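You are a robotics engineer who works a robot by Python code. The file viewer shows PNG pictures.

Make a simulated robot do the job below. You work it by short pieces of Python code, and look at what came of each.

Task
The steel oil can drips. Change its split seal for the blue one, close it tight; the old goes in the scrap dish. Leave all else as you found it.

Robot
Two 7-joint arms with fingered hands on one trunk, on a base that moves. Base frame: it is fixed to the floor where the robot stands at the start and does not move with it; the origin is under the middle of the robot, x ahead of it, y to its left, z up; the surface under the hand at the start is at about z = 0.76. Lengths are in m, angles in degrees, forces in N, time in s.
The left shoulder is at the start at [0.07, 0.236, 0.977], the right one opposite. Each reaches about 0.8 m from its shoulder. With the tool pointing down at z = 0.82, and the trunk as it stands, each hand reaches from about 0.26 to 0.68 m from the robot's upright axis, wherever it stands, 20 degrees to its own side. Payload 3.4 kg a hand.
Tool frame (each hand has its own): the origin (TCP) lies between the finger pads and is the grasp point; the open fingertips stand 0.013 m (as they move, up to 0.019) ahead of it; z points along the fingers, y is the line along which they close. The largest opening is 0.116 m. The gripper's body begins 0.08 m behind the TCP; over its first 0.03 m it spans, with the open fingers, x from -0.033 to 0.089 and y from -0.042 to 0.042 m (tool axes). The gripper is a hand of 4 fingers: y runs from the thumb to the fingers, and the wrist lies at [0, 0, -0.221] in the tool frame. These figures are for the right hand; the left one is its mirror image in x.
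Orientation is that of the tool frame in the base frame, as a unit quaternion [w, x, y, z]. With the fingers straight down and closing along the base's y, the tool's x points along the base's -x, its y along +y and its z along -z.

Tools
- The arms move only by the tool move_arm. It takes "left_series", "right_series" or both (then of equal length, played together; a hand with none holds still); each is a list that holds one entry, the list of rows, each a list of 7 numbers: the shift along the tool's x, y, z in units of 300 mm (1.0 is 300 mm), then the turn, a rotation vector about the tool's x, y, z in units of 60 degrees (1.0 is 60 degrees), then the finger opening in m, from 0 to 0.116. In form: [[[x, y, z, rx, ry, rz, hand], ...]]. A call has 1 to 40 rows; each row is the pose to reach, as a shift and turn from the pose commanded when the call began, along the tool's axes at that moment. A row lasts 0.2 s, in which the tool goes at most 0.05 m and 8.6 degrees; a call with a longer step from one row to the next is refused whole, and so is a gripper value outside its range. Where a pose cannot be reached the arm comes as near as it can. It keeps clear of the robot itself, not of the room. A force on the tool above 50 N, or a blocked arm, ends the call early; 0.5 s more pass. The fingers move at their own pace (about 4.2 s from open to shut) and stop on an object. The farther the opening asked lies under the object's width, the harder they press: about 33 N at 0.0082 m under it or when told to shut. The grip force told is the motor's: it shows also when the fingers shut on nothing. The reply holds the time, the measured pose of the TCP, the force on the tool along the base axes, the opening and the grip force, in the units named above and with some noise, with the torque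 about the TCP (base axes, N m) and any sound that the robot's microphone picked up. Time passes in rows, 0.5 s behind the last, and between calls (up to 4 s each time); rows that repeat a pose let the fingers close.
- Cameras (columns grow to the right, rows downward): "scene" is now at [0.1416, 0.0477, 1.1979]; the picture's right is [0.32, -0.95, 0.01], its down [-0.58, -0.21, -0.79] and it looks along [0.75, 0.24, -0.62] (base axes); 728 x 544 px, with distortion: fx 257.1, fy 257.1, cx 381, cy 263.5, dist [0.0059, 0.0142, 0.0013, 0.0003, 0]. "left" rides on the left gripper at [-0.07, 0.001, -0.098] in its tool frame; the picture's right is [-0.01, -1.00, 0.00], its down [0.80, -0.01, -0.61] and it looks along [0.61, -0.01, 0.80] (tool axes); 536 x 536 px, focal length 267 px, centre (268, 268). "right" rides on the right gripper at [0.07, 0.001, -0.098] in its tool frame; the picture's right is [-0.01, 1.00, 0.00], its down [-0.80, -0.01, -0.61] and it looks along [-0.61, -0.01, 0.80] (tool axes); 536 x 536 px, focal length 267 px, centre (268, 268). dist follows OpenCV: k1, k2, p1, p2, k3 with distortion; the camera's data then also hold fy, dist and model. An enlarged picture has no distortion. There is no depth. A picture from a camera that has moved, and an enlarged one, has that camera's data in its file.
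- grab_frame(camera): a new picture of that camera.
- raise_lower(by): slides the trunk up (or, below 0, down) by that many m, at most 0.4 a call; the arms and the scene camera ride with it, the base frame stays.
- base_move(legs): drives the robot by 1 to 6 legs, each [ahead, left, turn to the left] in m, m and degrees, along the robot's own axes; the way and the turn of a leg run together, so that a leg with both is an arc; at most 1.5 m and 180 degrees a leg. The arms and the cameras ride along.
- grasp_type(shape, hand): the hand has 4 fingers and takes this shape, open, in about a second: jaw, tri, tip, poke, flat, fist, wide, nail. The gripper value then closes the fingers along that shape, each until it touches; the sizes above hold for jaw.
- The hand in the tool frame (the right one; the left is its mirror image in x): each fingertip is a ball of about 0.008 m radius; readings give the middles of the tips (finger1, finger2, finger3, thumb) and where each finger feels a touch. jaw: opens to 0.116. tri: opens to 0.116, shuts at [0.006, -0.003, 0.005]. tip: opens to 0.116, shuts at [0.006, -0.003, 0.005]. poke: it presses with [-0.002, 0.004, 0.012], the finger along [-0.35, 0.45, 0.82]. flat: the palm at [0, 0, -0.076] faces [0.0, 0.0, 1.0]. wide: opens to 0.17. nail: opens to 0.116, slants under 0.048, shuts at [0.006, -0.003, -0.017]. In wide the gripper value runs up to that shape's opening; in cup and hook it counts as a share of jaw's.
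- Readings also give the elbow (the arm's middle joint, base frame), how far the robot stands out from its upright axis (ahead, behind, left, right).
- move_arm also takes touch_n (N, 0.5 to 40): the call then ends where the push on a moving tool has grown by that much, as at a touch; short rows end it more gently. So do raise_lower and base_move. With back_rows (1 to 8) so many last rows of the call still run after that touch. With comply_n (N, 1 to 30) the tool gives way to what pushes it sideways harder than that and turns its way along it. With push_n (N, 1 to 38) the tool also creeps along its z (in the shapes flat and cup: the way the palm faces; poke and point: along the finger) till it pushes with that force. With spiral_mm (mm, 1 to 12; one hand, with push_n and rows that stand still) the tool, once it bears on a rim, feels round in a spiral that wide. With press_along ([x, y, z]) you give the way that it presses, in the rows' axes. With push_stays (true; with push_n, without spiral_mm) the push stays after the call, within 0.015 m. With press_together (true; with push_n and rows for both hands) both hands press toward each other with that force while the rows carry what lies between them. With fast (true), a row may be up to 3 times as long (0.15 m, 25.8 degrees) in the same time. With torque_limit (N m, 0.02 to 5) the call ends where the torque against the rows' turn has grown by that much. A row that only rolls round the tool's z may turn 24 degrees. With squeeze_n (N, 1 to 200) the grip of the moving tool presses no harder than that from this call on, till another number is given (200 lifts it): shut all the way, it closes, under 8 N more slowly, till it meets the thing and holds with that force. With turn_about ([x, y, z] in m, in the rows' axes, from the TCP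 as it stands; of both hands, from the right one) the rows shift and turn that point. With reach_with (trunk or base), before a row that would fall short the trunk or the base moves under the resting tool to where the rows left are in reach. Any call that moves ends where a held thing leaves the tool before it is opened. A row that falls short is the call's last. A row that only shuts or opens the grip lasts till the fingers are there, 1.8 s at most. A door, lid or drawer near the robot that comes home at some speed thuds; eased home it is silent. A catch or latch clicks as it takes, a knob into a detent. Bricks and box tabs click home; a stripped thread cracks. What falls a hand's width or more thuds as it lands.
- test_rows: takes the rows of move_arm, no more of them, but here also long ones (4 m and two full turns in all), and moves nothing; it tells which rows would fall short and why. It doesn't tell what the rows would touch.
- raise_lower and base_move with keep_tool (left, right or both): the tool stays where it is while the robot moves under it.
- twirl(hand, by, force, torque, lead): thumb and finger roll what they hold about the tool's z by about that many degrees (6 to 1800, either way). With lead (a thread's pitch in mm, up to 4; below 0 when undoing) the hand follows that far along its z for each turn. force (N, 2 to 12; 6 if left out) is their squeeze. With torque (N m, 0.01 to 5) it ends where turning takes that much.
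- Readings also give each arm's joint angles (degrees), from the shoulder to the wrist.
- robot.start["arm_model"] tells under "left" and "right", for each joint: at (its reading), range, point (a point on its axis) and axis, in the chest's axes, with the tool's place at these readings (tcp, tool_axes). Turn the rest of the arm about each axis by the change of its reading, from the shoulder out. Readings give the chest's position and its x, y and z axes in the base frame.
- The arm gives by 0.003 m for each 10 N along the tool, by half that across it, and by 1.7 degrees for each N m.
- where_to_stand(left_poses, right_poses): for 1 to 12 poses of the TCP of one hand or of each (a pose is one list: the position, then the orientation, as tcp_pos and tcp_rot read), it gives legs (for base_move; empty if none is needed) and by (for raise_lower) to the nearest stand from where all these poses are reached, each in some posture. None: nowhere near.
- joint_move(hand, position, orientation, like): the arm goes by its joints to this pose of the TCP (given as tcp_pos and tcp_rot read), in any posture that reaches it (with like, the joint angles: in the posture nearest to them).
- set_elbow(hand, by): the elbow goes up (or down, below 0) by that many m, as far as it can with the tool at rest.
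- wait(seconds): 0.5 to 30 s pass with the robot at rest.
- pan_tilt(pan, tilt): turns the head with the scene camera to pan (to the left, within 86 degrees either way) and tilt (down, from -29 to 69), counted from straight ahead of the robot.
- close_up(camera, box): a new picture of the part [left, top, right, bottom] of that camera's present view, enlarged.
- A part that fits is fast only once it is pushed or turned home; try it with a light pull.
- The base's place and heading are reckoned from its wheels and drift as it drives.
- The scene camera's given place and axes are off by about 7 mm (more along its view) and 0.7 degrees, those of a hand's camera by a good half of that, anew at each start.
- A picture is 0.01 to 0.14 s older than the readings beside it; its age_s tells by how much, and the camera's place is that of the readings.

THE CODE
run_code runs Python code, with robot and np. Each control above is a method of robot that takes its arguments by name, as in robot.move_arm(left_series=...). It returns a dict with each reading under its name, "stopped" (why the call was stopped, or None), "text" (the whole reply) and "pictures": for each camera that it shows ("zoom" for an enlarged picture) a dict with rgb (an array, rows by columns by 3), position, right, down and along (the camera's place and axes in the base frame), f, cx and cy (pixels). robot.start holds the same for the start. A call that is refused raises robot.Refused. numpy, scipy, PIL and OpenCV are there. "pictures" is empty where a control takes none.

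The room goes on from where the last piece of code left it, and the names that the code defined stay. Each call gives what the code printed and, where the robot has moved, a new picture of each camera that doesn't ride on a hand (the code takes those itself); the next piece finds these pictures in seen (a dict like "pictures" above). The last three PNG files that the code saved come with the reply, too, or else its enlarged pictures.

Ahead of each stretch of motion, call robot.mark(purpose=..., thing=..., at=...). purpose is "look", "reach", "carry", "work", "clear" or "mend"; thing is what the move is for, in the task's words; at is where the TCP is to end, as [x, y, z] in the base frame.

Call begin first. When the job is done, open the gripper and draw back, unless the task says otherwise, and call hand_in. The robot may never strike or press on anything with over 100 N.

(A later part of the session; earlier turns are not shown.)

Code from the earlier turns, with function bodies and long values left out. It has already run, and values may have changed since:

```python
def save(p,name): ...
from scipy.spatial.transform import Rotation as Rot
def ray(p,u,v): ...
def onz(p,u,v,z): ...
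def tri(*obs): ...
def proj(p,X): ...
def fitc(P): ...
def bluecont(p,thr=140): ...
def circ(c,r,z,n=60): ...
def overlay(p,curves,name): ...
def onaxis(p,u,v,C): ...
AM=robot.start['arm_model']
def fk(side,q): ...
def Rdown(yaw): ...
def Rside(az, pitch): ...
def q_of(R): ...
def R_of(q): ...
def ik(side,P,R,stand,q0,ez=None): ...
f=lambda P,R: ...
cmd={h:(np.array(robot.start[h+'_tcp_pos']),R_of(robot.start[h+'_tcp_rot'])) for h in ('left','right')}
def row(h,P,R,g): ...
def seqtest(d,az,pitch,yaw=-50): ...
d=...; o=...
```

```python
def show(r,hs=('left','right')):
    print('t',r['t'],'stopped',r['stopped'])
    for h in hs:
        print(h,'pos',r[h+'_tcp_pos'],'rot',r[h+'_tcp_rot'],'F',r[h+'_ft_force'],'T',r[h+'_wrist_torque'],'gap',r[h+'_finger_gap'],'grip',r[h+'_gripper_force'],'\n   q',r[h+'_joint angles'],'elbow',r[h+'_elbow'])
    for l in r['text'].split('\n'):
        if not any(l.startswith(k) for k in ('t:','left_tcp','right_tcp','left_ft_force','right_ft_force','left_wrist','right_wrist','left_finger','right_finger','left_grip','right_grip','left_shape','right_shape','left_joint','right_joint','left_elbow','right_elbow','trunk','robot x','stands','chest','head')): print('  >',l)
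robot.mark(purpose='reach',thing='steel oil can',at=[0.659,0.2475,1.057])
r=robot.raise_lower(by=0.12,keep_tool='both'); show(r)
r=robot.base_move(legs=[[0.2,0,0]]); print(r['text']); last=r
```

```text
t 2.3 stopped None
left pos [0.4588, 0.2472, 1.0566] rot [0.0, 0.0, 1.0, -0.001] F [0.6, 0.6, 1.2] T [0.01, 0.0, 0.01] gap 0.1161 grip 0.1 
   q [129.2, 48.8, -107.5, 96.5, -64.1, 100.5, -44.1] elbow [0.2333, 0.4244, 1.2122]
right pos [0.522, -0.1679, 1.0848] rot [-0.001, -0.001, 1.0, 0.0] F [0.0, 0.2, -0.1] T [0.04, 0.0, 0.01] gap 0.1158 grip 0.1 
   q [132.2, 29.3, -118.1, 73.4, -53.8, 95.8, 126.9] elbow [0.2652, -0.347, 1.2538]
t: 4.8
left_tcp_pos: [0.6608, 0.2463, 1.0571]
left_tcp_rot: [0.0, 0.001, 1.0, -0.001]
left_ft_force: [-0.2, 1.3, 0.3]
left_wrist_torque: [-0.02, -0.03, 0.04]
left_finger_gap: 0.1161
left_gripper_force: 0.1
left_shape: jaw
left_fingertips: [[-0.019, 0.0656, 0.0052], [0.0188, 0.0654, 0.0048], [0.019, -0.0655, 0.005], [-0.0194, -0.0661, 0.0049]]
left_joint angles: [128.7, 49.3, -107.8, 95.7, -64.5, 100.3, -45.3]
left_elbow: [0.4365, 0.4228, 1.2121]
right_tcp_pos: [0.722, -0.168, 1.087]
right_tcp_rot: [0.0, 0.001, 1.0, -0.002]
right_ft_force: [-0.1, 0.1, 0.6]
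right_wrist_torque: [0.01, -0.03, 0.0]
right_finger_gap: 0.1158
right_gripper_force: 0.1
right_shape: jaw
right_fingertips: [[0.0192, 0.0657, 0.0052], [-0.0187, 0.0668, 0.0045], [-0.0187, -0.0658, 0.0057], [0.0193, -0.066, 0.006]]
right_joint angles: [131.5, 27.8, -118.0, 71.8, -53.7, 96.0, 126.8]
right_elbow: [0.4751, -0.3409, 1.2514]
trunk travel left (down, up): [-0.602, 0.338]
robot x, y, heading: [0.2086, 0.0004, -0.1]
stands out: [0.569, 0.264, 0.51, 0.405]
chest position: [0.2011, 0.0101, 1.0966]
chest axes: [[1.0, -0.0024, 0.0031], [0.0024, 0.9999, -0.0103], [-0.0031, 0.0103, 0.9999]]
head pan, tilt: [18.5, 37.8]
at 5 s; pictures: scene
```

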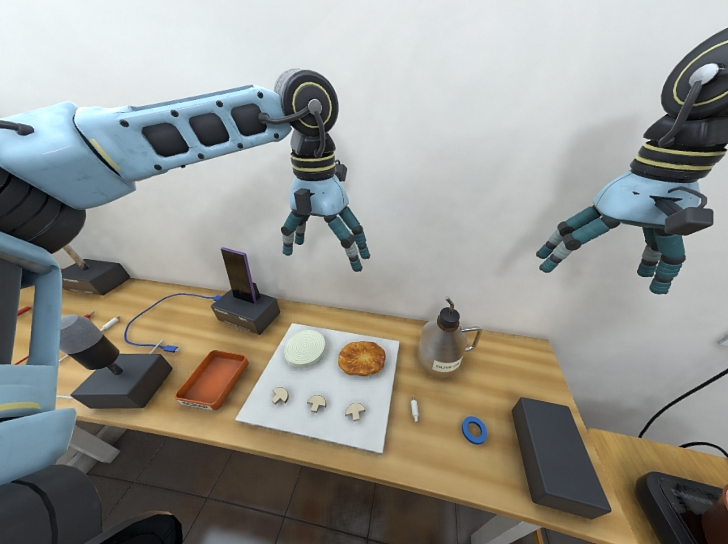

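```python
s2=seen['scene']; print({k:v for k,v in s2.items() if k!='rgb'})
def canmodel(C,z0=0.757): return [circ(C,r,z-0.757+z0) for r,z in [(0.0225,0.894),(0.0225,0.886),(0.0195,0.914),(0.05,0.757),(0.05,0.843)]]
y1=robot.close_up(camera='scene',box=[400,288,500,388])['pictures']['zoom']; overlay(y1,canmodel([.718,.018]),'a.png')
y2=robot.grab_frame(camera='left')['pictures']['left']; overlay(y2,canmodel([.718,.018])+[circ((.585,-.071),.0225,.765)],'b.png')
y3=robot.grab_frame(camera='right')['pictures']['right']; overlay(y3,canmodel([.718,.018]),'c.png')
y4=robot.close_up(camera='scene',box=[450,410,500,450])['pictures']['zoom']
for z in (0.763,0.766,0.769): print(z,[fitc([onz(y4,u,v,z) for u,v in c[::5]]) for c in bluecont(y4)])
```

```text
{'position': array([0.3383, 0.0422, 1.318 ]), 'right': array([ 0.3155, -0.9489,  0.0108]), 'down': array([-0.5785, -0.2013, -0.7904]), 'along': array([ 0.7522,  0.2431, -0.6124]), 'f': 257.1, 'cx': 381.0, 'cy': 263.5, 'fy': 257.1, 'dist': array([0.0059, 0.0142, 0.0013, 0.0003, 0.    ]), 'model': 'radial', 'age_s': 0.036}
0.763 [(array([ 0.5864, -0.0711,  0.0224]), 7.104777975542688e-05), (array([ 0.5864, -0.0711,  0.0136]), 4.999295194720037e-05)]
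0.766 [(array([ 0.585 , -0.0705,  0.0222]), 7.066373770269407e-05), (array([ 0.5851, -0.0705,  0.0135]), 4.97227197745128e-05)]
0.769 [(array([ 0.5837, -0.0699,  0.0221]), 7.027969564996714e-05), (array([ 0.5837, -0.0699,  0.0134]), 4.9452487601825134e-05)]
at 5 s; pictures: a.png, b.png, c.png
```

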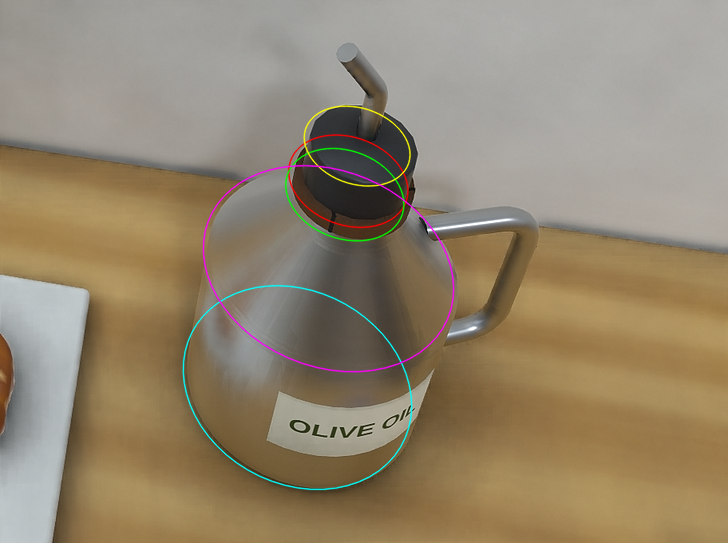

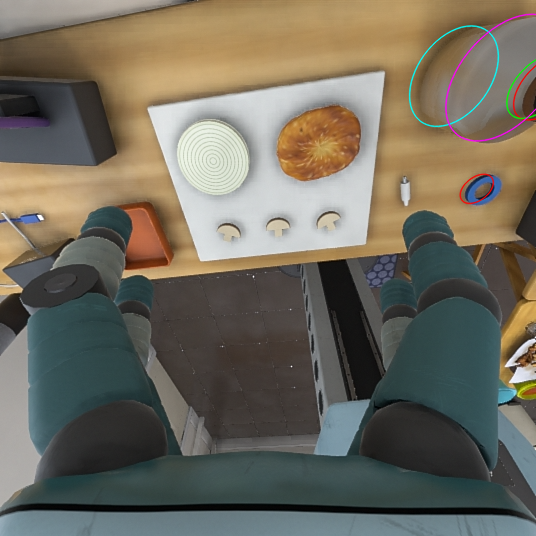

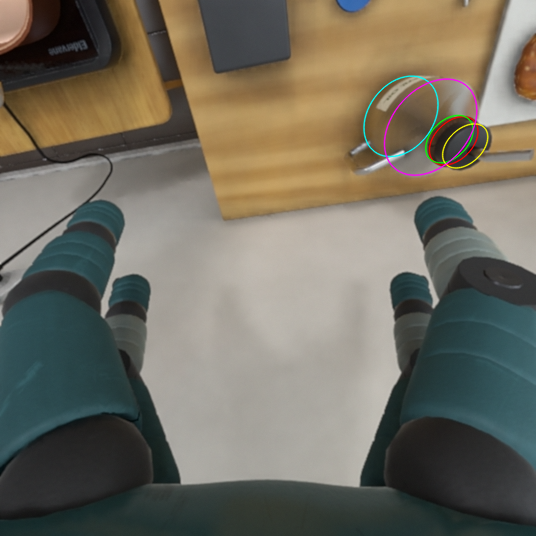

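```python
from scipy.interpolate import PchipInterpolator, CubicSpline
from scipy.spatial.transform import Slerp
def meas(r,h): return np.array(r[h+'_tcp_pos']),R_of(r[h+'_tcp_rot'])
cmd={h:meas(last,h) for h in ('left','right')}
grip={'left':0.116,'right':0.116}
def dense(h,wps,M=400):
    Ps=[cmd[h][0]]+[np.array(w[0],float) for w in wps]; Rs=[cmd[h][1]]+[w[1] for w in wps]
    L=[max(np.linalg.norm(Ps[i+1]-Ps[i])/0.04,np.degrees(Rot.from_matrix(Rs[i].T@Rs[i+1]).magnitude())/7.0,1e-3) for i in range(len(wps))]
    t=np.r_[0,np.cumsum(L)]; u=np.linspace(0,t[-1],M)
    P=PchipInterpolator(t,np.array(Ps))(u); R=Slerp(t,Rot.from_matrix(Rs))(np.clip(u,0,t[-1]))
    ds=np.maximum(np.linalg.norm(np.diff(P,axis=0),axis=1)/0.04,np.degrees((R[:-1].inv()*R[1:]).magnitude())/7.0)+1e-9
    return P,R,np.r_[0,np.cumsum(ds)]
def plan(n=None,speed=1.0,**kw):
    D={h:dense(h,w) for h,w in kw.items()}
    if n is None: n=int(min(40,np.ceil(max(d[2][-1] for d in D.values())/speed)+3))
    v=np.minimum(1,np.minimum(np.arange(1,n+1),np.arange(n,0,-1))/3.0); f=np.cumsum(v)/v.sum()
    out={}
    for h,(P,R,S) in D.items():
        ss=np.clip(f*S[-1],0,S[-1]); Rr=Slerp(S,R)(ss).as_matrix()
        out[h]=[(np.array([np.interp(x,S,P[:,k]) for k in range(3)]),Rr[i]) for i,x in enumerate(ss)]
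    return out
def play(paths,g=None,test=False,**opt):
    global last
    g=g or {}; a={}
    for h,p in paths.items():
        gg=g.get(h,grip[h]); gg=[gg]*len(p) if np.isscalar(gg) else gg
        a[h+'_series']=[[row(h,P,R,x) for (P,R),x in zip(p,gg)]]
    if test: return robot.test_rows(**a)['text']
    r=robot.move_arm(**a,**opt); last=r
    for h,p in paths.items():
        grip[h]=a[h+'_series'][0][-1][-1]
        cmd[h]=p[-1] if (r['stopped'] is None and 'push_n' not in opt and 'comply_n' not in opt) else meas(r,h)
    return r
UP=np.array([0,0,1.])
RH=Rside(-58,13); PH=np.array([.718,.017,.814])-0.005*RH[:,2]
p=plan(left=[(PH-0.095*RH[:,2]+0.005*UP,RH)],right=[([.718,.017,1.0],Rdown(0))],speed=0.85)
t=play(p,test=True); print(t)
if 'every row' in t:
    robot.mark(purpose='reach',thing='steel oil can and its cap',at=list(PH))
    r=play(p,g={'right':0.056}); show(r); print(r['pictures'].keys())
    y2=robot.grab_frame(camera='left')['pictures']['left']; overlay(y2,canmodel([.718,.017]),'b.png')
    y3=robot.grab_frame(camera='right')['pictures']['right']; overlay(y3,canmodel([.718,.017]),'c.png')
```

```text
every row is in reach
left fingertips at the last pose, as now bent (base frame): [[0.728, 0.125, 0.858], [0.724, 0.133, 0.821], [0.612, 0.063, 0.821], [0.616, 0.055, 0.858]]
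right fingertips at the last pose, as now bent (base frame): [[0.701, 0.081, 0.994], [0.739, 0.081, 0.994], [0.739, -0.051, 0.993], [0.701, -0.051, 0.994]]
t 10.2 stopped None
left pos [0.6678, 0.0981, 0.8409] rot [0.545, 0.381, 0.683, -0.302] F [0.6, -0.3, 0.5] T [0.0, 0.01, -0.02] gap 0.1161 grip 0.0 
   q [48.8, 68.6, -84.5, 117.3, -147.2, -9.0, -64.1] elbow [0.3709, 0.4829, 1.0138]
right pos [0.7191, 0.0154, 0.9983] rot [0.0, 0.001, 1.0, -0.002] F [0.5, -0.1, -0.4] T [-0.03, 0.0, -0.02] gap 0.0557 grip 0.0 
   q [119.8, 2.3, -114.8, 62.4, -52.5, 85.3, 141.9] elbow [0.5193, -0.2217, 1.2224]
  > left joints allow a turn about the tool's z of: [120.0, -270.0]
  > right joints allow a turn about the tool's z of: [40.0, -320.0]
dict_keys([])
at 10 s; pictures: scene, b.png, c.png
```

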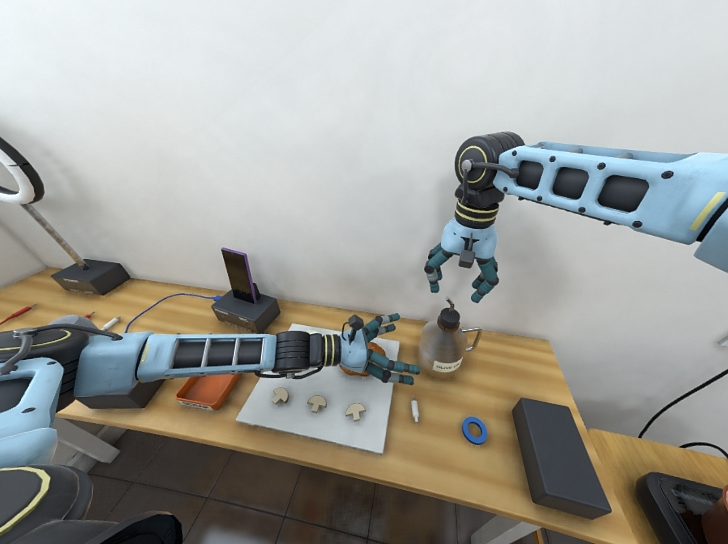

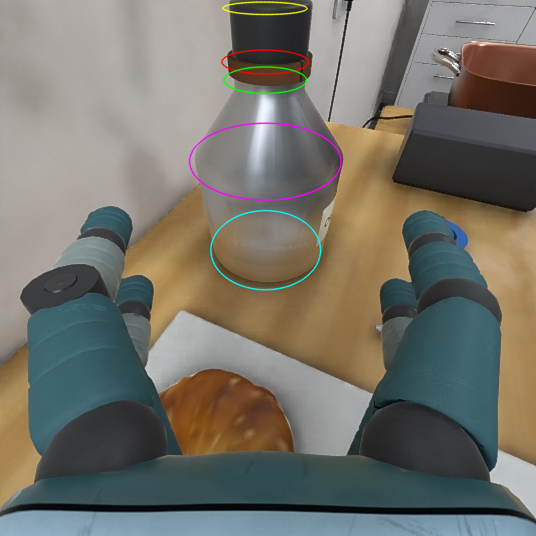

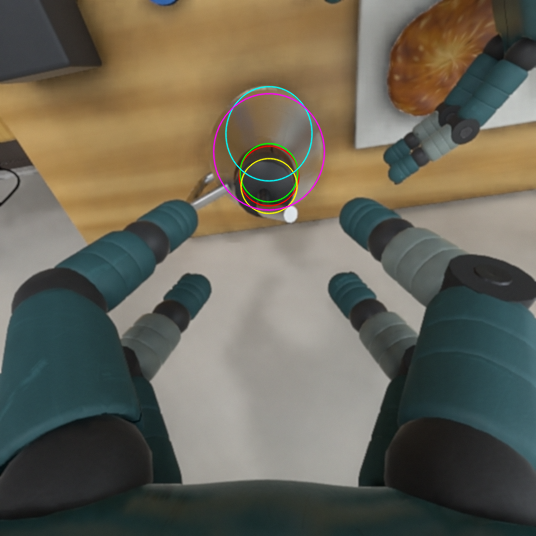

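```python
def cu(cam,box,name=None):
    p=robot.close_up(camera=cam,box=[int(x) for x in box])['pictures']['zoom']
    if name: save(p,name)
    return p
w1=cu('right',[215,130,315,230],'a.png'); w2=cu('left',[205,0,335,130],'b.png'); w3=cu('scene',[425,290,475,340],'c.png')
print(last['right_fingertips'],last['left_fingertips'])
for p in (w1,w2,w3): print({k:v for k,v in p.items() if k!='rgb'})
```

```text
[[0.0181, 0.0367, 0.0048], [-0.0194, 0.0364, 0.0047], [-0.0195, -0.0359, 0.0057], [0.0187, -0.0364, 0.0053]] [[-0.019, 0.0656, 0.0052], [0.0188, 0.0654, 0.0048], [0.019, -0.0655, 0.005], [-0.0194, -0.0661, 0.0049]]
{'position': array([0.6497, 0.0173, 1.096 ]), 'right': array([ 0.0085,  0.9999, -0.0025]), 'down': array([ 0.7952, -0.0053,  0.6063]), 'along': array([ 0.6063, -0.0071, -0.7953]), 'f': 1429.0, 'cx': 284.1, 'cy': 739.7, 'age_s': 0.023}
{'position': array([0.6256, 0.1627, 0.9323]), 'right': array([-0.8486, -0.5291,  0.004 ]), 'down': array([-0.4096,  0.6523, -0.6378]), 'along': array([ 0.3348, -0.5429, -0.7703]), 'f': 1099.2, 'cx': 259.8, 'cy': 1105.0, 'age_s': 0.046}
{'position': array([0.3382, 0.0431, 1.3189]), 'right': array([ 0.3155, -0.9489,  0.0114]), 'down': array([-0.5785, -0.2018, -0.7903]), 'along': array([ 0.7522,  0.2428, -0.6126]), 'f': 2797.0, 'cx': -385.3, 'cy': -287.3, 'age_s': 0.033}
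at 10 s; pictures: a.png, b.png, c.png
```

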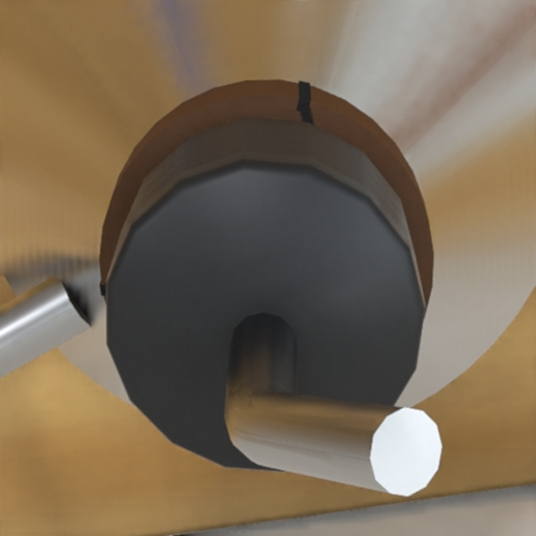

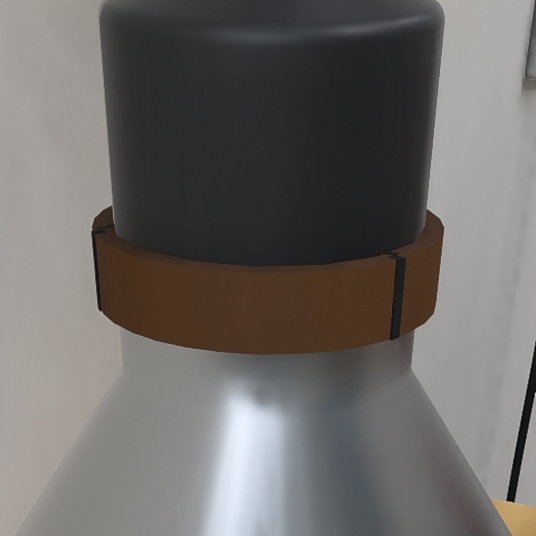

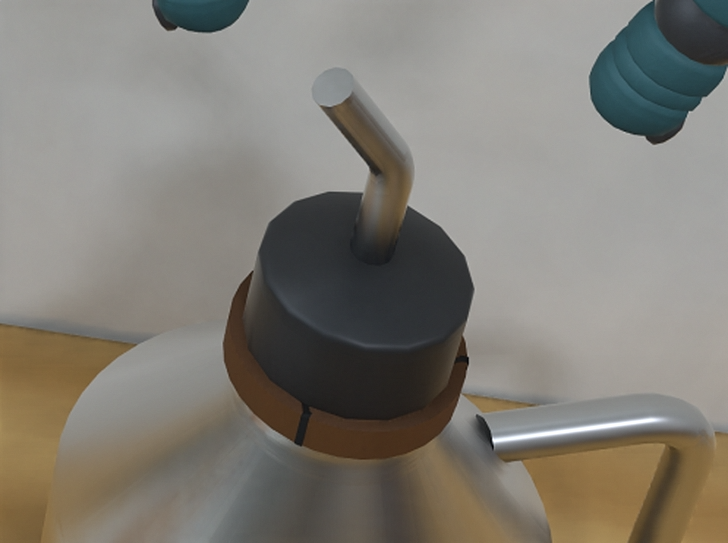

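```python
print('crack top',tri((w1,304,107),(w2,401,258)),tri((w1,304,107),(w3,305,417)),tri((w2,401,258),(w3,305,417)))
print('crack bot',tri((w1,305,82),(w2,396,339)),tri((w1,305,82),(w3,299,445)))
print('spout tip',tri((w1,406,451),(w3,332,87)))
capv=[(245,163),(322,168),(383,213),(416,285),(414,372),(222,465),(172,444),(127,406),(107,335),(114,258),(165,190)]
for z in (0.912,0.915,0.918): print(z,fitc([onz(w1,u,v,z) for u,v in capv]))
sb=[(101,255),(112,199),(140,144),(182,104),(232,83),(275,79),(340,95),(385,133),(418,190),(432,245)]
sb2=[(101,311),(150,338),(210,351),(270,354),(340,350),(396,339),(433,315)]
for z in (0.884,0.886,0.888,0.89): print(z,fitc([onz(w1,u,v,z) for u,v in sb]),fitc([onz(w2,u,v,z) for u,v in sb2]))
def tipsov(p,h,r,name):
    P,R=meas(r,h); cs=[]
    for t in r[h+'_fingertips']:
        c=P+R@np.array(t); d=c-p['position']; d/=np.linalg.norm(d); a=np.cross(d,[0.3,0.5,0.8]);a/=np.linalg.norm(a);b=np.cross(d,a)
        th=np.linspace(0,2*np.pi,40); cs.append(c+0.008*(np.outer(np.cos(th),a)+np.outer(np.sin(th),b)))
    overlay(p,cs,name)
tipsov(cu('right',[130,150,410,400]),'right',last,'a.png')
tipsov(cu('left',[60,150,476,400]),'left',last,'b.png')
```

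```text
crack top (array([0.6966, 0.0187, 0.8964]), [0.0009, 0.0009]) (array([0.6983, 0.02  , 0.8932]), [0.0009, 0.0009]) (array([0.6947, 0.021 , 0.8971]), [0.0003, 0.0003])
crack bot (array([0.6957, 0.019 , 0.8884]), [0.0005, 0.0005]) (array([0.6965, 0.02  , 0.8871]), [0.0008, 0.0008])
spout tip (array([0.7148, 0.0291, 0.9622]), [0.0003, 0.0003])
0.912 (array([0.721 , 0.0134, 0.0212]), 0.00032419993928933495)
0.915 (array([0.7199, 0.0135, 0.0209]), 0.00031891407071395965)
0.918 (array([0.7187, 0.0135, 0.0205]), 0.00031362820213858754)
0.884 (array([0.7211, 0.0137, 0.0242]), 0.0002844183221331197) (array([ 0.7262, -0.0015,  0.0246]), 0.0001935305913602408)
0.886 (array([0.7204, 0.0137, 0.024 ]), 0.0002817351304148919) (array([0.722 , 0.0053, 0.0236]), 0.0001855169022938415)
0.888 (array([0.7197, 0.0137, 0.0238]), 0.00027905193869664195) (array([0.7178, 0.0121, 0.0225]), 0.00017750321320986366)
0.89 (array([0.7191, 0.0138, 0.0235]), 0.0002763687469784127) (array([0.7137, 0.0189, 0.0215]), 0.00016948952412586924)
at 10 s; pictures: a.png, b.png
```

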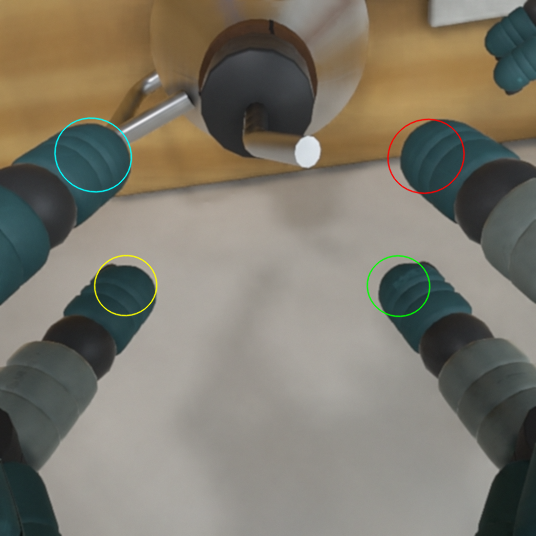

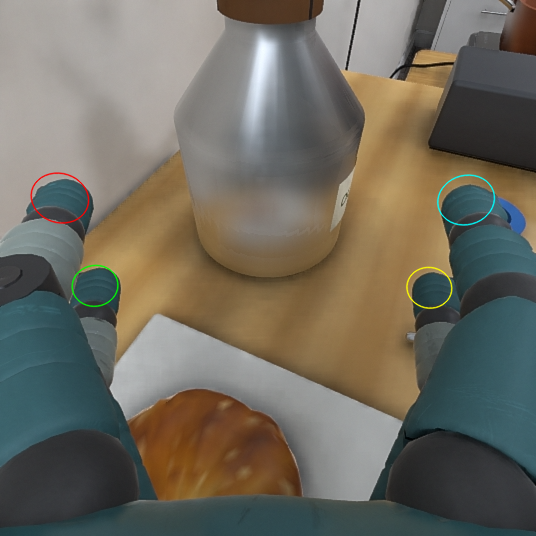

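```python
cmd={h:meas(last,h) for h in ('left','right')}
CAN=np.array([0.718,0.0128]); PH=np.array([*CAN,0.816])
p=plan(left=[(PH,RH)],right=[([*CAN,0.975],Rdown(-15)),([*CAN,0.912],Rdown(-25))],n=11)
t=play(p,test=True); print(t)
if 'every row' in t:
    robot.mark(purpose='reach',thing='steel oil can and its cap',at=list(PH))
    r=play(p); show(r)
    if r['stopped'] is None and np.linalg.norm(r['left_ft_force'])<4:
        r=play({'left':[cmd['left']]*2},g={'left':0.085}); show(r); print(r['text'])
    y2=robot.grab_frame(camera='left')['pictures']['left']; save(y2,'a.png')
    y3=cu('right',[150,150,386,386]); overlay(y3,canmodel(CAN,0.759)[:3],'b.png')
    cu('scene',[350,240,510,400],'c.png')
```

```text
every row is in reach
left fingertips at the last pose, as now bent (base frame): [[0.779, 0.04, 0.832], [0.774, 0.048, 0.795], [0.662, -0.023, 0.796], [0.667, -0.03, 0.833]]
right fingertips at the last pose, as now bent (base frame): [[0.716, 0.054, 0.908], [0.751, 0.038, 0.908], [0.721, -0.027, 0.907], [0.686, -0.012, 0.907]]
t 12.9 stopped None
left pos [0.7165, 0.0117, 0.8151] rot [0.544, 0.377, 0.686, -0.303] F [-0.5, 0.7, 0.5] T [-0.02, -0.01, 0.02] gap 0.1161 grip 0.1 
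   q [46.2, 47.0, -79.5, 102.4, -146.0, -1.4, -68.0] elbow [0.4284, 0.4174, 0.957]
right pos [0.7173, 0.013, 0.913] rot [0.0, 0.214, 0.977, 0.002] F [0.0, -0.3, 0.2] T [0.03, -0.02, -0.02] gap 0.0556 grip 0.1 
   q [115.3, 2.8, -121.9, 69.5, -53.6, 72.9, 168.5] elbow [0.5305, -0.2278, 1.2014]
  > left joints allow a turn about the tool's z of: [120.0, -280.0]
  > right joints allow a turn about the tool's z of: [10.0, -340.0]
t 14.0 stopped None
left pos [0.7165, 0.0122, 0.8151] rot [0.544, 0.376, 0.686, -0.302] F [0.1, 0.0, 0.1] T [0.05, -0.02, 0.06] gap 0.0982 grip 33.2 
   q [46.0, 47.1, -79.2, 102.5, -146.0, -1.1, -68.1] elbow [0.4284, 0.4174, 0.957]
right pos [0.7173, 0.0131, 0.913] rot [0.0, 0.214, 0.977, 0.004] F [0.1, -0.3, -0.6] T [-0.01, -0.02, 0.01] gap 0.0556 grip 0.1 
   q [115.3, 2.8, -121.9, 69.6, -53.6, 72.9, 168.5] elbow [0.5305, -0.2278, 1.2014]
  > left_mean force: [0.58, 0.48, 0.01]
  > left_touch: [[-0.019, 0.0491, -0.0133], [0.0185, 0.05, 0.005], [0.0185, -0.0487, 0.0039], [-0.0181, -0.0494, -0.005]]
  > right_mean force: [0.02, 0.09, 0.09]
  > left joints allow a turn about the tool's z of: [120.0, -280.0]
t: 14.0
left_tcp_pos: [0.7165, 0.0122, 0.8151]
left_tcp_rot: [0.544, 0.376, 0.686, -0.302]
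left_ft_force: [0.1, 0.0, 0.1]
left_mean force: [0.58, 0.48, 0.01]
left_wrist_torque: [0.05, -0.02, 0.06]
left_finger_gap: 0.0982
left_gripper_force: 33.2
left_shape: jaw
left_fingertips: [[-0.0193, 0.0557, 0.0069], [0.0199, 0.0554, 0.0062], [0.0193, -0.0527, 0.0054], [-0.0186, -0.0531, 0.0065]]
left_touch: [[-0.019, 0.0491, -0.0133], [0.0185, 0.05, 0.005], [0.0185, -0.0487, 0.0039], [-0.0181, -0.0494, -0.005]]
left_joint angles: [46.0, 47.1, -79.2, 102.5, -146.0, -1.1, -68.1]
left_elbow: [0.4284, 0.4174, 0.957]
right_tcp_pos: [0.7173, 0.0131, 0.913]
right_tcp_rot: [0.0, 0.214, 0.977, 0.004]
right_ft_force: [0.1, -0.3, -0.6]
right_mean force: [0.02, 0.09, 0.09]
right_wrist_torque: [-0.01, -0.02, 0.01]
right_finger_gap: 0.0556
right_gripper_force: 0.1
right_shape: jaw
right_fingertips: [[0.0181, 0.0367, 0.0048], [-0.0194, 0.0364, 0.0047], [-0.0195, -0.0359, 0.0057], [0.0187, -0.0364, 0.0053]]
right_joint angles: [115.3, 2.8, -121.9, 69.6, -53.6, 72.9, 168.5]
right_elbow: [0.5305, -0.2278, 1.2014]
left joints allow a turn about the tool's z of: [120.0, -280.0]
trunk travel left (down, up): [-0.602, 0.338]
robot x, y, heading: [0.2086, 0.0005, -0.1]
stands out: [0.577, 0.264, 0.496, 0.291]
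chest position: [0.2011, 0.0115, 1.0987]
chest axes: [[1.0, -0.0022, 0.0028], [0.0023, 0.9999, -0.0107], [-0.0028, 0.0108, 0.9999]]
head pan, tilt: [18.5, 37.8]
at 14 s; pictures: scene, a.png, b.png, c.png
```

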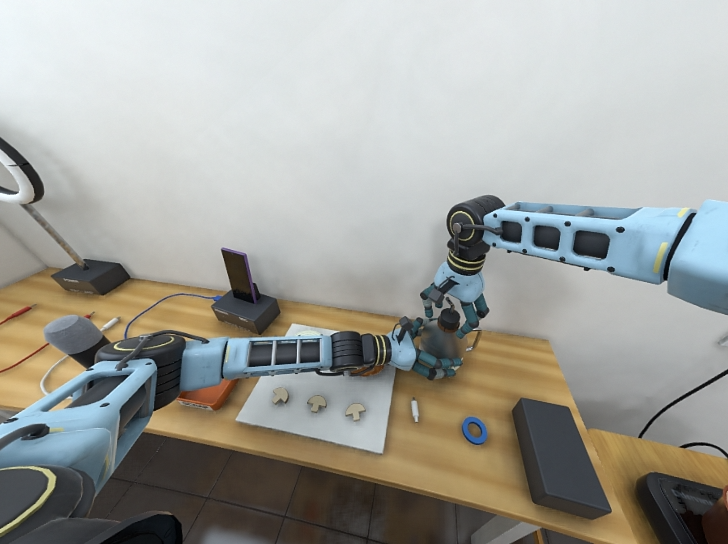

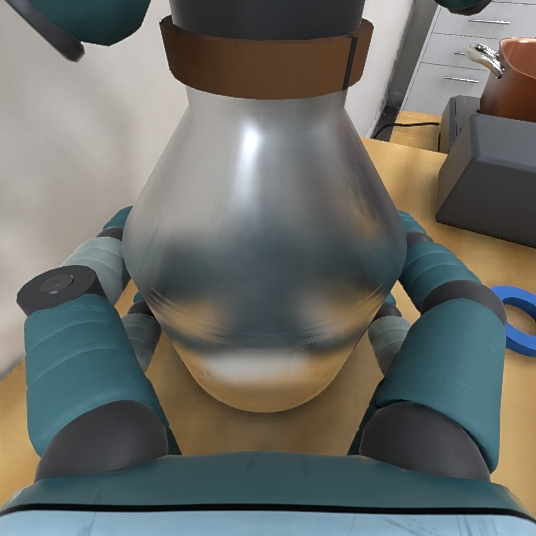

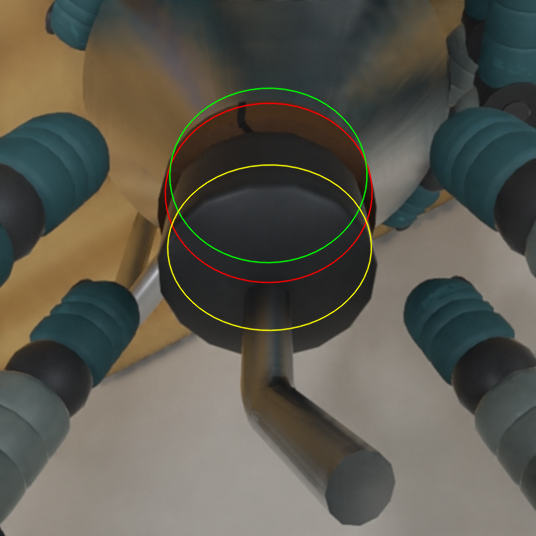

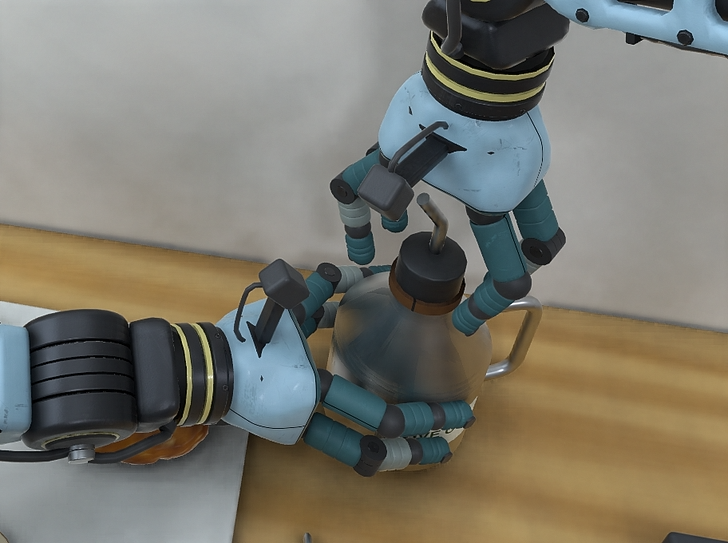

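```python
w4=cu('scene',[418,285,488,345]); tipsov(w4,'right',last,'a.png')
tipsov(y2,'right',last,'b.png')
w5=y3; save(w5,'c.png')
sb2=[(174,74),(195,88),(225,96),(265,99),(310,96),(346,89),(363,75)]
st2=[(161,25),(185,35),(225,39),(265,40),(310,39),(352,36),(376,25)]
for z in (0.886,0.888,0.89): print(z,fitc([onz(y2,u,v,z) for u,v in sb2]),fitc([onz(y2,u,v,z+.008) for u,v in st2]))
print(tri((w5,242,102),(y2,346,89)),tri((w5,241,121),(y2,353,37)))
capv=[(178,222),(212,196),(258,186),(305,190),(347,211),(376,260),(372,290),(347,331),(298,352),(241,350),(192,331),(160,280)]
for z in (0.915,0.918,0.921): print(z,fitc([onz(w5,u,v,z) for u,v in capv]))
```

```text
0.886 (array([0.7213, 0.0052, 0.0241]), 0.00022522588237241001) (array([ 0.7272, -0.0027,  0.028 ]), 0.0006278708311889374)
0.888 (array([0.7167, 0.0125, 0.0216]), 0.0002023603105579535) (array([0.7185, 0.0109, 0.0232]), 0.0005205424839771541)
0.89 (array([0.7121, 0.0197, 0.0192]), 0.00017949473874350437) (array([0.7098, 0.0244, 0.0184]), 0.0004132141367653598)
(array([0.697 , 0.0158, 0.8877]), [0.001, 0.001]) (array([0.6978, 0.0155, 0.8956]), [0.0009, 0.0009])
0.915 (array([0.7237, 0.0099, 0.0215]), 0.0003138129922165948)
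0.918 (array([0.7215, 0.0109, 0.0208]), 0.00030391352873972724)
0.921 (array([0.7194, 0.0118, 0.0202]), 0.00029401406526286564)
at 14 s; pictures: a.png, b.png, c.png
```

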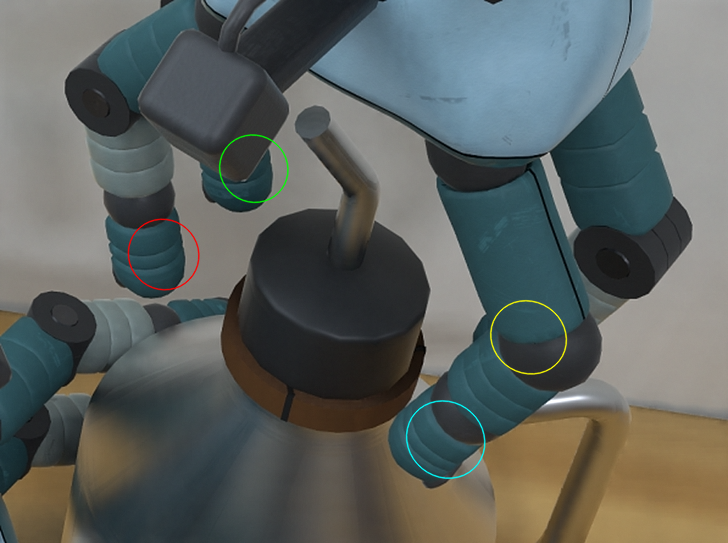

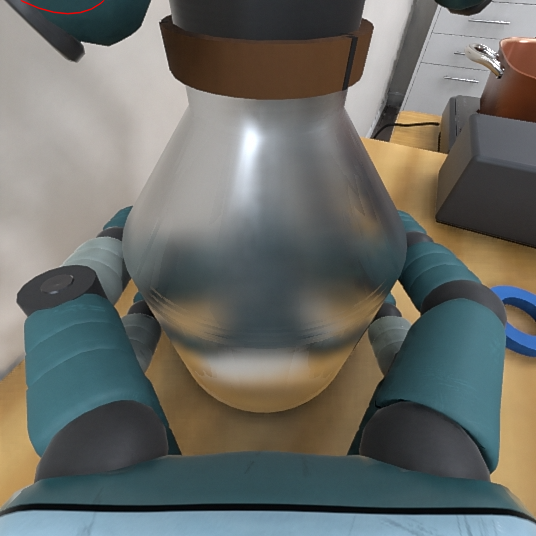

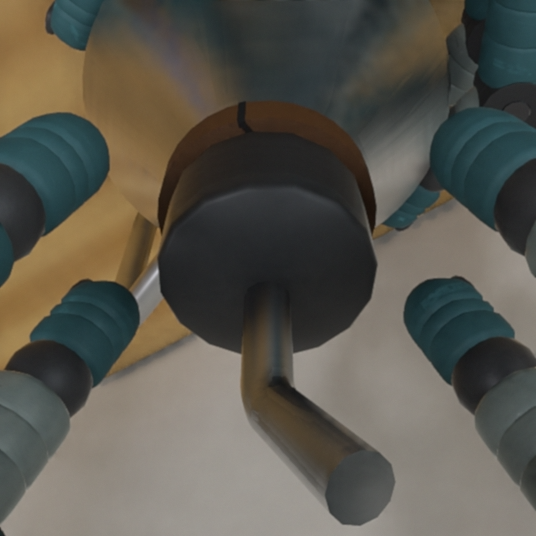

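```python
P,R=cmd['right']; P2=P+np.array([0.0025,-0.0016,0.002])
robot.mark(purpose='reach',thing='cap of the oil can',at=list(P2))
r=play({'right':[(P2,R)]*3},g={'right':0.010},squeeze_n=10); show(r)
print(r['right_fingertips'])
print(fitc(r['right_fingertips']))
w6=cu('right',[150,150,386,386],'a.png'); w7=cu('scene',[418,285,488,345],'b.png'); w8=robot.grab_frame(camera='left')['pictures']['left']; save(w8,'c.png')
```

```text
t 15.3 stopped None
left pos [0.7167, 0.012, 0.8151] rot [0.543, 0.376, 0.687, -0.302] F [0.3, 1.1, 0.2] T [0.03, 0.06, 0.07] gap 0.0982 grip 32.8 
   q [46.0, 47.1, -79.3, 102.5, -146.0, -1.1, -68.0] elbow [0.4284, 0.4174, 0.957]
right pos [0.7214, 0.011, 0.9141] rot [0.0, 0.214, 0.977, 0.003] F [-1.8, -1.8, 0.9] T [-0.01, -0.04, -0.01] gap 0.0264 grip 6.9 
   q [115.0, 2.7, -121.9, 68.7, -53.6, 73.3, 167.9] elbow [0.5262, -0.2265, 1.1993]
  > left_mean force: [0.52, 1.6, 0.34]
  > left_touch: [[-0.0195, 0.0489, -0.0139], [0.0181, 0.0516, 0.005], [0.0181, -0.0491, 0.004], [-0.0193, -0.0492, -0.0048]]
  > right_mean force: [-1.24, -0.48, -0.22]
  > right_touch: [[0.0151, 0.0146, 0.0036], [-0.0142, 0.0109, 0.0023], [-0.0134, -0.0125, 0.0036], [0.0142, -0.0161, 0.0044]]
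  > right joints allow a turn about the tool's z of: [10.0, -340.0]
[[0.0186, 0.0193, 0.0039], [-0.0191, 0.0147, 0.0033], [-0.019, -0.0164, 0.0026], [0.0187, -0.0197, 0.0045]]
(array([ 0.0016, -0.0005,  0.0259]), 0.00017932665956341064)
at 15 s; pictures: scene, a.png, b.png, c.png
```

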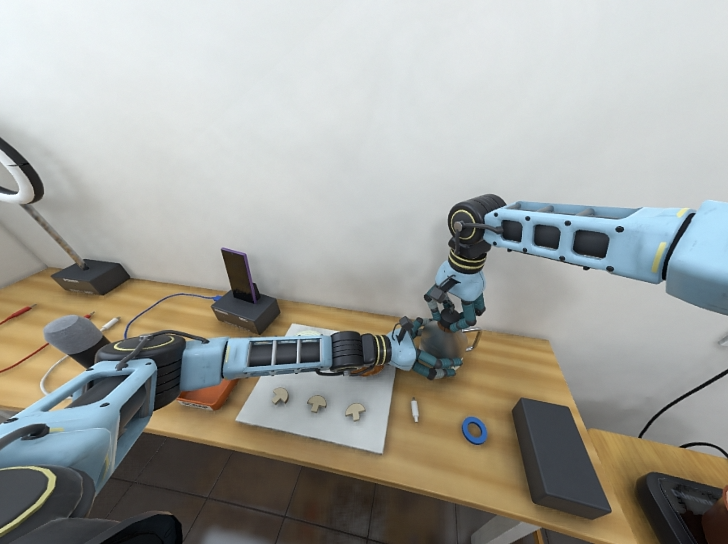

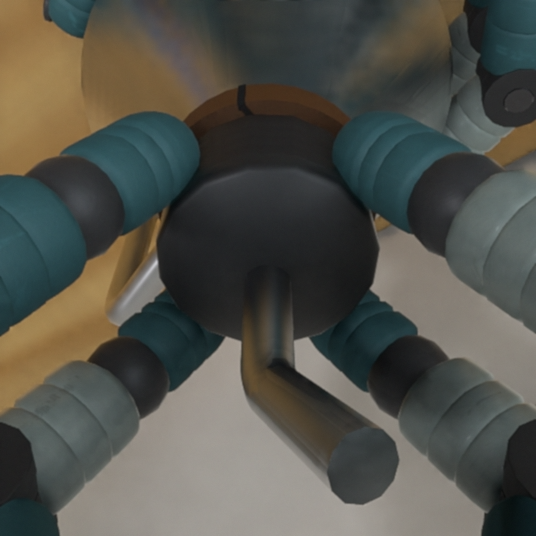

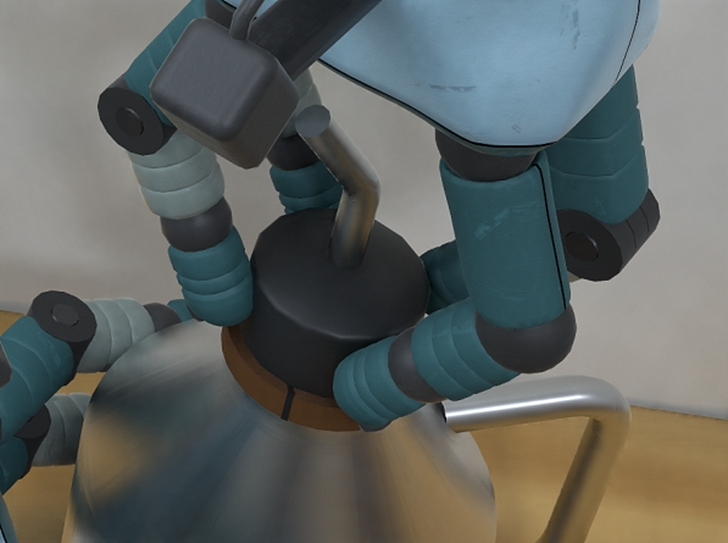

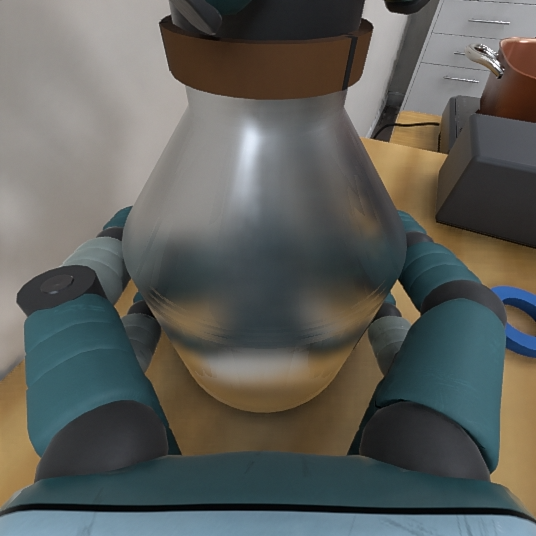

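```python
def roll_path(h,off,deg,n,rise):
    P,R=cmd[h]; c=P+R@np.array(off); out=[]
    v=np.minimum(1,np.minimum(np.arange(1,n+1),np.arange(n,0,-1))/2.0); f=np.cumsum(v)/v.sum()
    for x in f:
        Rz=Rot.from_euler('z',deg*x,degrees=True).as_matrix(); out.append((c+Rz@(P-c)+UP*rise*x,Rz@R))
    return out
robot.mark(purpose='work',thing='cap of the oil can',at=list(cmd['right'][0]))
r=play({'right':[cmd['right']]*2},g={'right':0.0},squeeze_n=33); show(r,['right'])
c,_=fitc(r['right_fingertips']); print(c, r['right_fingertips'])
off=[c[0],c[1],0]; start_cmd=cmd['right']; start_meas=meas(r,'right')
r=play({'right':roll_path('right',off,80,9,0.0007)},torque_limit=2.0); show(r)
print(fitc(r['right_fingertips']),r['right_fingertips'])
w6=cu('right',[150,150,386,386],'a.png'); w7=cu('scene',[400,280,510,380],'b.png'); w8=robot.grab_frame(camera='left')['pictures']['left']; save(w8,'c.png')
```

```text
t 16.0 stopped None
right pos [0.7225, 0.0111, 0.9127] rot [-0.001, 0.212, 0.977, 0.004] F [-2.0, -0.3, 0.4] T [0.06, -0.02, 0.04] gap 0.0247 grip 23.0 
   q [115.0, 2.8, -121.9, 68.7, -53.6, 73.2, 167.8] elbow [0.5262, -0.2265, 1.1993]
  > left_mean force: [1.22, 1.49, 0.33]
  > left_touch: [[-0.0183, 0.0487, -0.0142], [0.0175, 0.0509, 0.0046], [0.0177, -0.049, 0.0035], [-0.0186, -0.0486, -0.0051]]
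  > right_mean force: [-1.66, -0.73, 0.13]
  > right_touch: [[0.0162, 0.0118, 0.0027], [-0.0142, 0.0102, 0.0013], [-0.0141, -0.0117, 0.0022], [0.0167, -0.0151, 0.0025]]
  > right joints allow a turn about the tool's z of: [10.0, -340.0]
[ 0.0019 -0.0007  0.0244] [[0.0191, 0.0171, 0.0041], [-0.0183, 0.012, 0.0019], [-0.0188, -0.0144, 0.0023], [0.0185, -0.018, 0.0038]]
t 19.4 stopped None
left pos [0.7167, 0.0117, 0.8153] rot [0.545, 0.378, 0.686, -0.3] F [-1.1, -1.7, 2.3] T [0.1, -0.14, -0.05] gap 0.0982 grip 33.0 
   q [45.9, 47.2, -79.0, 102.8, -146.1, -1.0, -68.2] elbow [0.4277, 0.4168, 0.9555]
right pos [0.7183, 0.0133, 0.9139] rot [0.002, -0.462, 0.887, 0.0] F [1.4, 0.1, -4.8] T [0.03, -0.03, 0.02] gap 0.0245 grip 33.1 
   q [110.1, 5.3, -113.4, 69.1, -62.6, 77.9, 91.7] elbow [0.5369, -0.2357, 1.1769]
  > left_touch: [[-0.0183, 0.0477, -0.0139], [0.0185, 0.0498, 0.0055], [0.0182, -0.0487, 0.0043], [-0.0188, -0.0483, -0.0052]]
  > right_touch: [[0.0172, 0.0126, 0.0025], [-0.0157, 0.009, 0.0003], [-0.0143, -0.0103, 0.0017], [0.0161, -0.0153, 0.0038]]
  > right joints allow a turn about the tool's z of: [90.0, -260.0]
(array([ 0.0024, -0.001 ,  0.0245]), 9.273433264516061e-05) [[0.0191, 0.0171, 0.0041], [-0.0183, 0.012, 0.0019], [-0.0192, -0.0128, 0.0022], [0.0203, -0.0176, 0.0026]]
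at 19 s; pictures: scene, a.png, b.png, c.png
```

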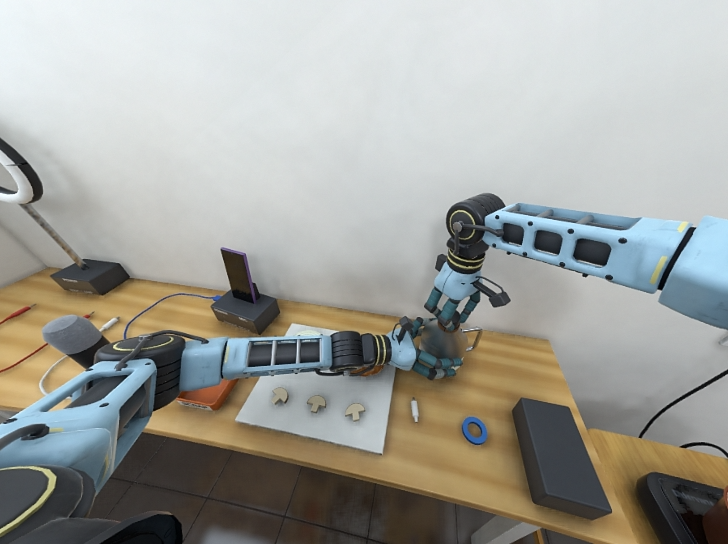

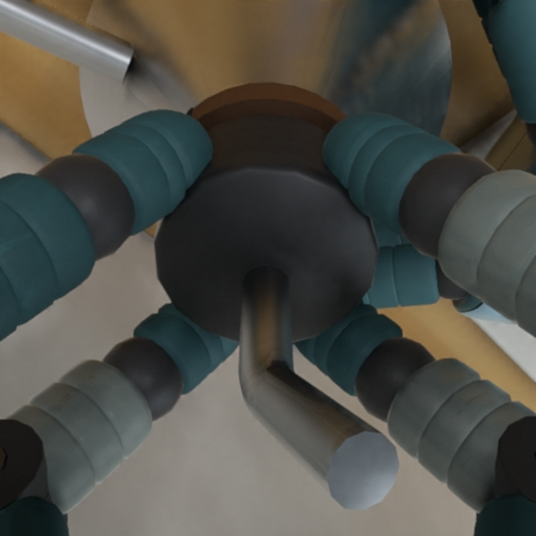

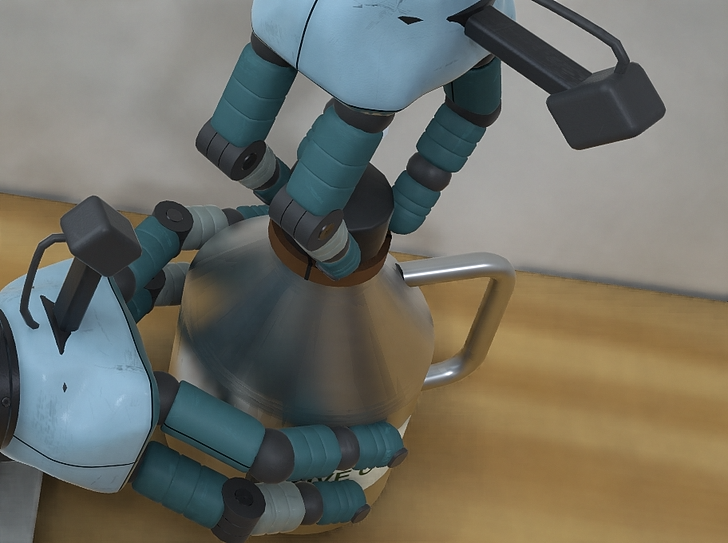

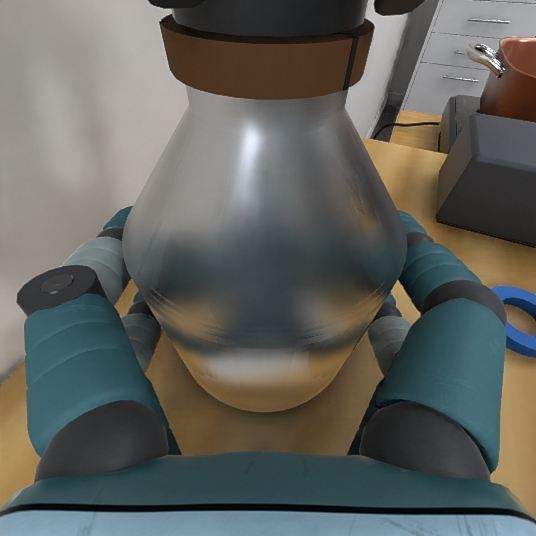

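```python
off=[0.0022,-0.0009,0]; hist=[(80,meas(last,'right'),w8)]
r=play({'right':roll_path('right',off,130,9,0.0010)},torque_limit=1.5); show(r)
print(fitc(r['right_fingertips']),r['right_fingertips'])
w6=cu('right',[150,150,386,386],'a.png'); w7=cu('scene',[400,280,510,380],'b.png'); w8=robot.grab_frame(camera='left')['pictures']['left']; save(w8,'c.png'); hist.append((210,meas(last,'right'),w8))
```

```text
t 21.9 stopped None
left pos [0.7187, 0.0113, 0.8151] rot [0.543, 0.376, 0.687, -0.302] F [-0.5, 0.7, 3.0] T [0.05, 0.1, 0.06] gap 0.0982 grip 33.0 
   q [46.2, 47.3, -79.3, 102.9, -145.9, -0.9, -67.9] elbow [0.4258, 0.4174, 0.9541]
right pos [0.7171, 0.009, 0.9148] rot [-0.003, 0.999, 0.046, -0.001] F [-0.6, 0.8, -5.0] T [-0.06, -0.02, -0.04] gap 0.0241 grip 33.2 
   q [103.3, 8.6, -102.4, 70.3, -73.3, 84.2, -35.8] elbow [0.5431, -0.2495, 1.1517]
  > left_touch: [[-0.0189, 0.0486, -0.0138], [0.0179, 0.05, 0.0054], [0.0181, -0.0486, 0.0041], [-0.0194, -0.0488, -0.0042]]
  > right_touch: [[0.0158, 0.0129, 0.0032], [-0.0158, 0.0079, 0.0015], [-0.0142, -0.0107, 0.0014], [0.0173, -0.014, 0.0018]]
  > right joints allow a turn about the tool's z of: [220.0, -130.0]
(array([ 0.0022, -0.0015,  0.0241]), 0.00010033238491408081) [[0.0192, 0.0157, 0.0027], [-0.0191, 0.0094, 0.0015], [-0.0193, -0.0125, 0.0018], [0.0201, -0.0175, 0.0027]]
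at 22 s; pictures: scene, a.png, b.png, c.png
```

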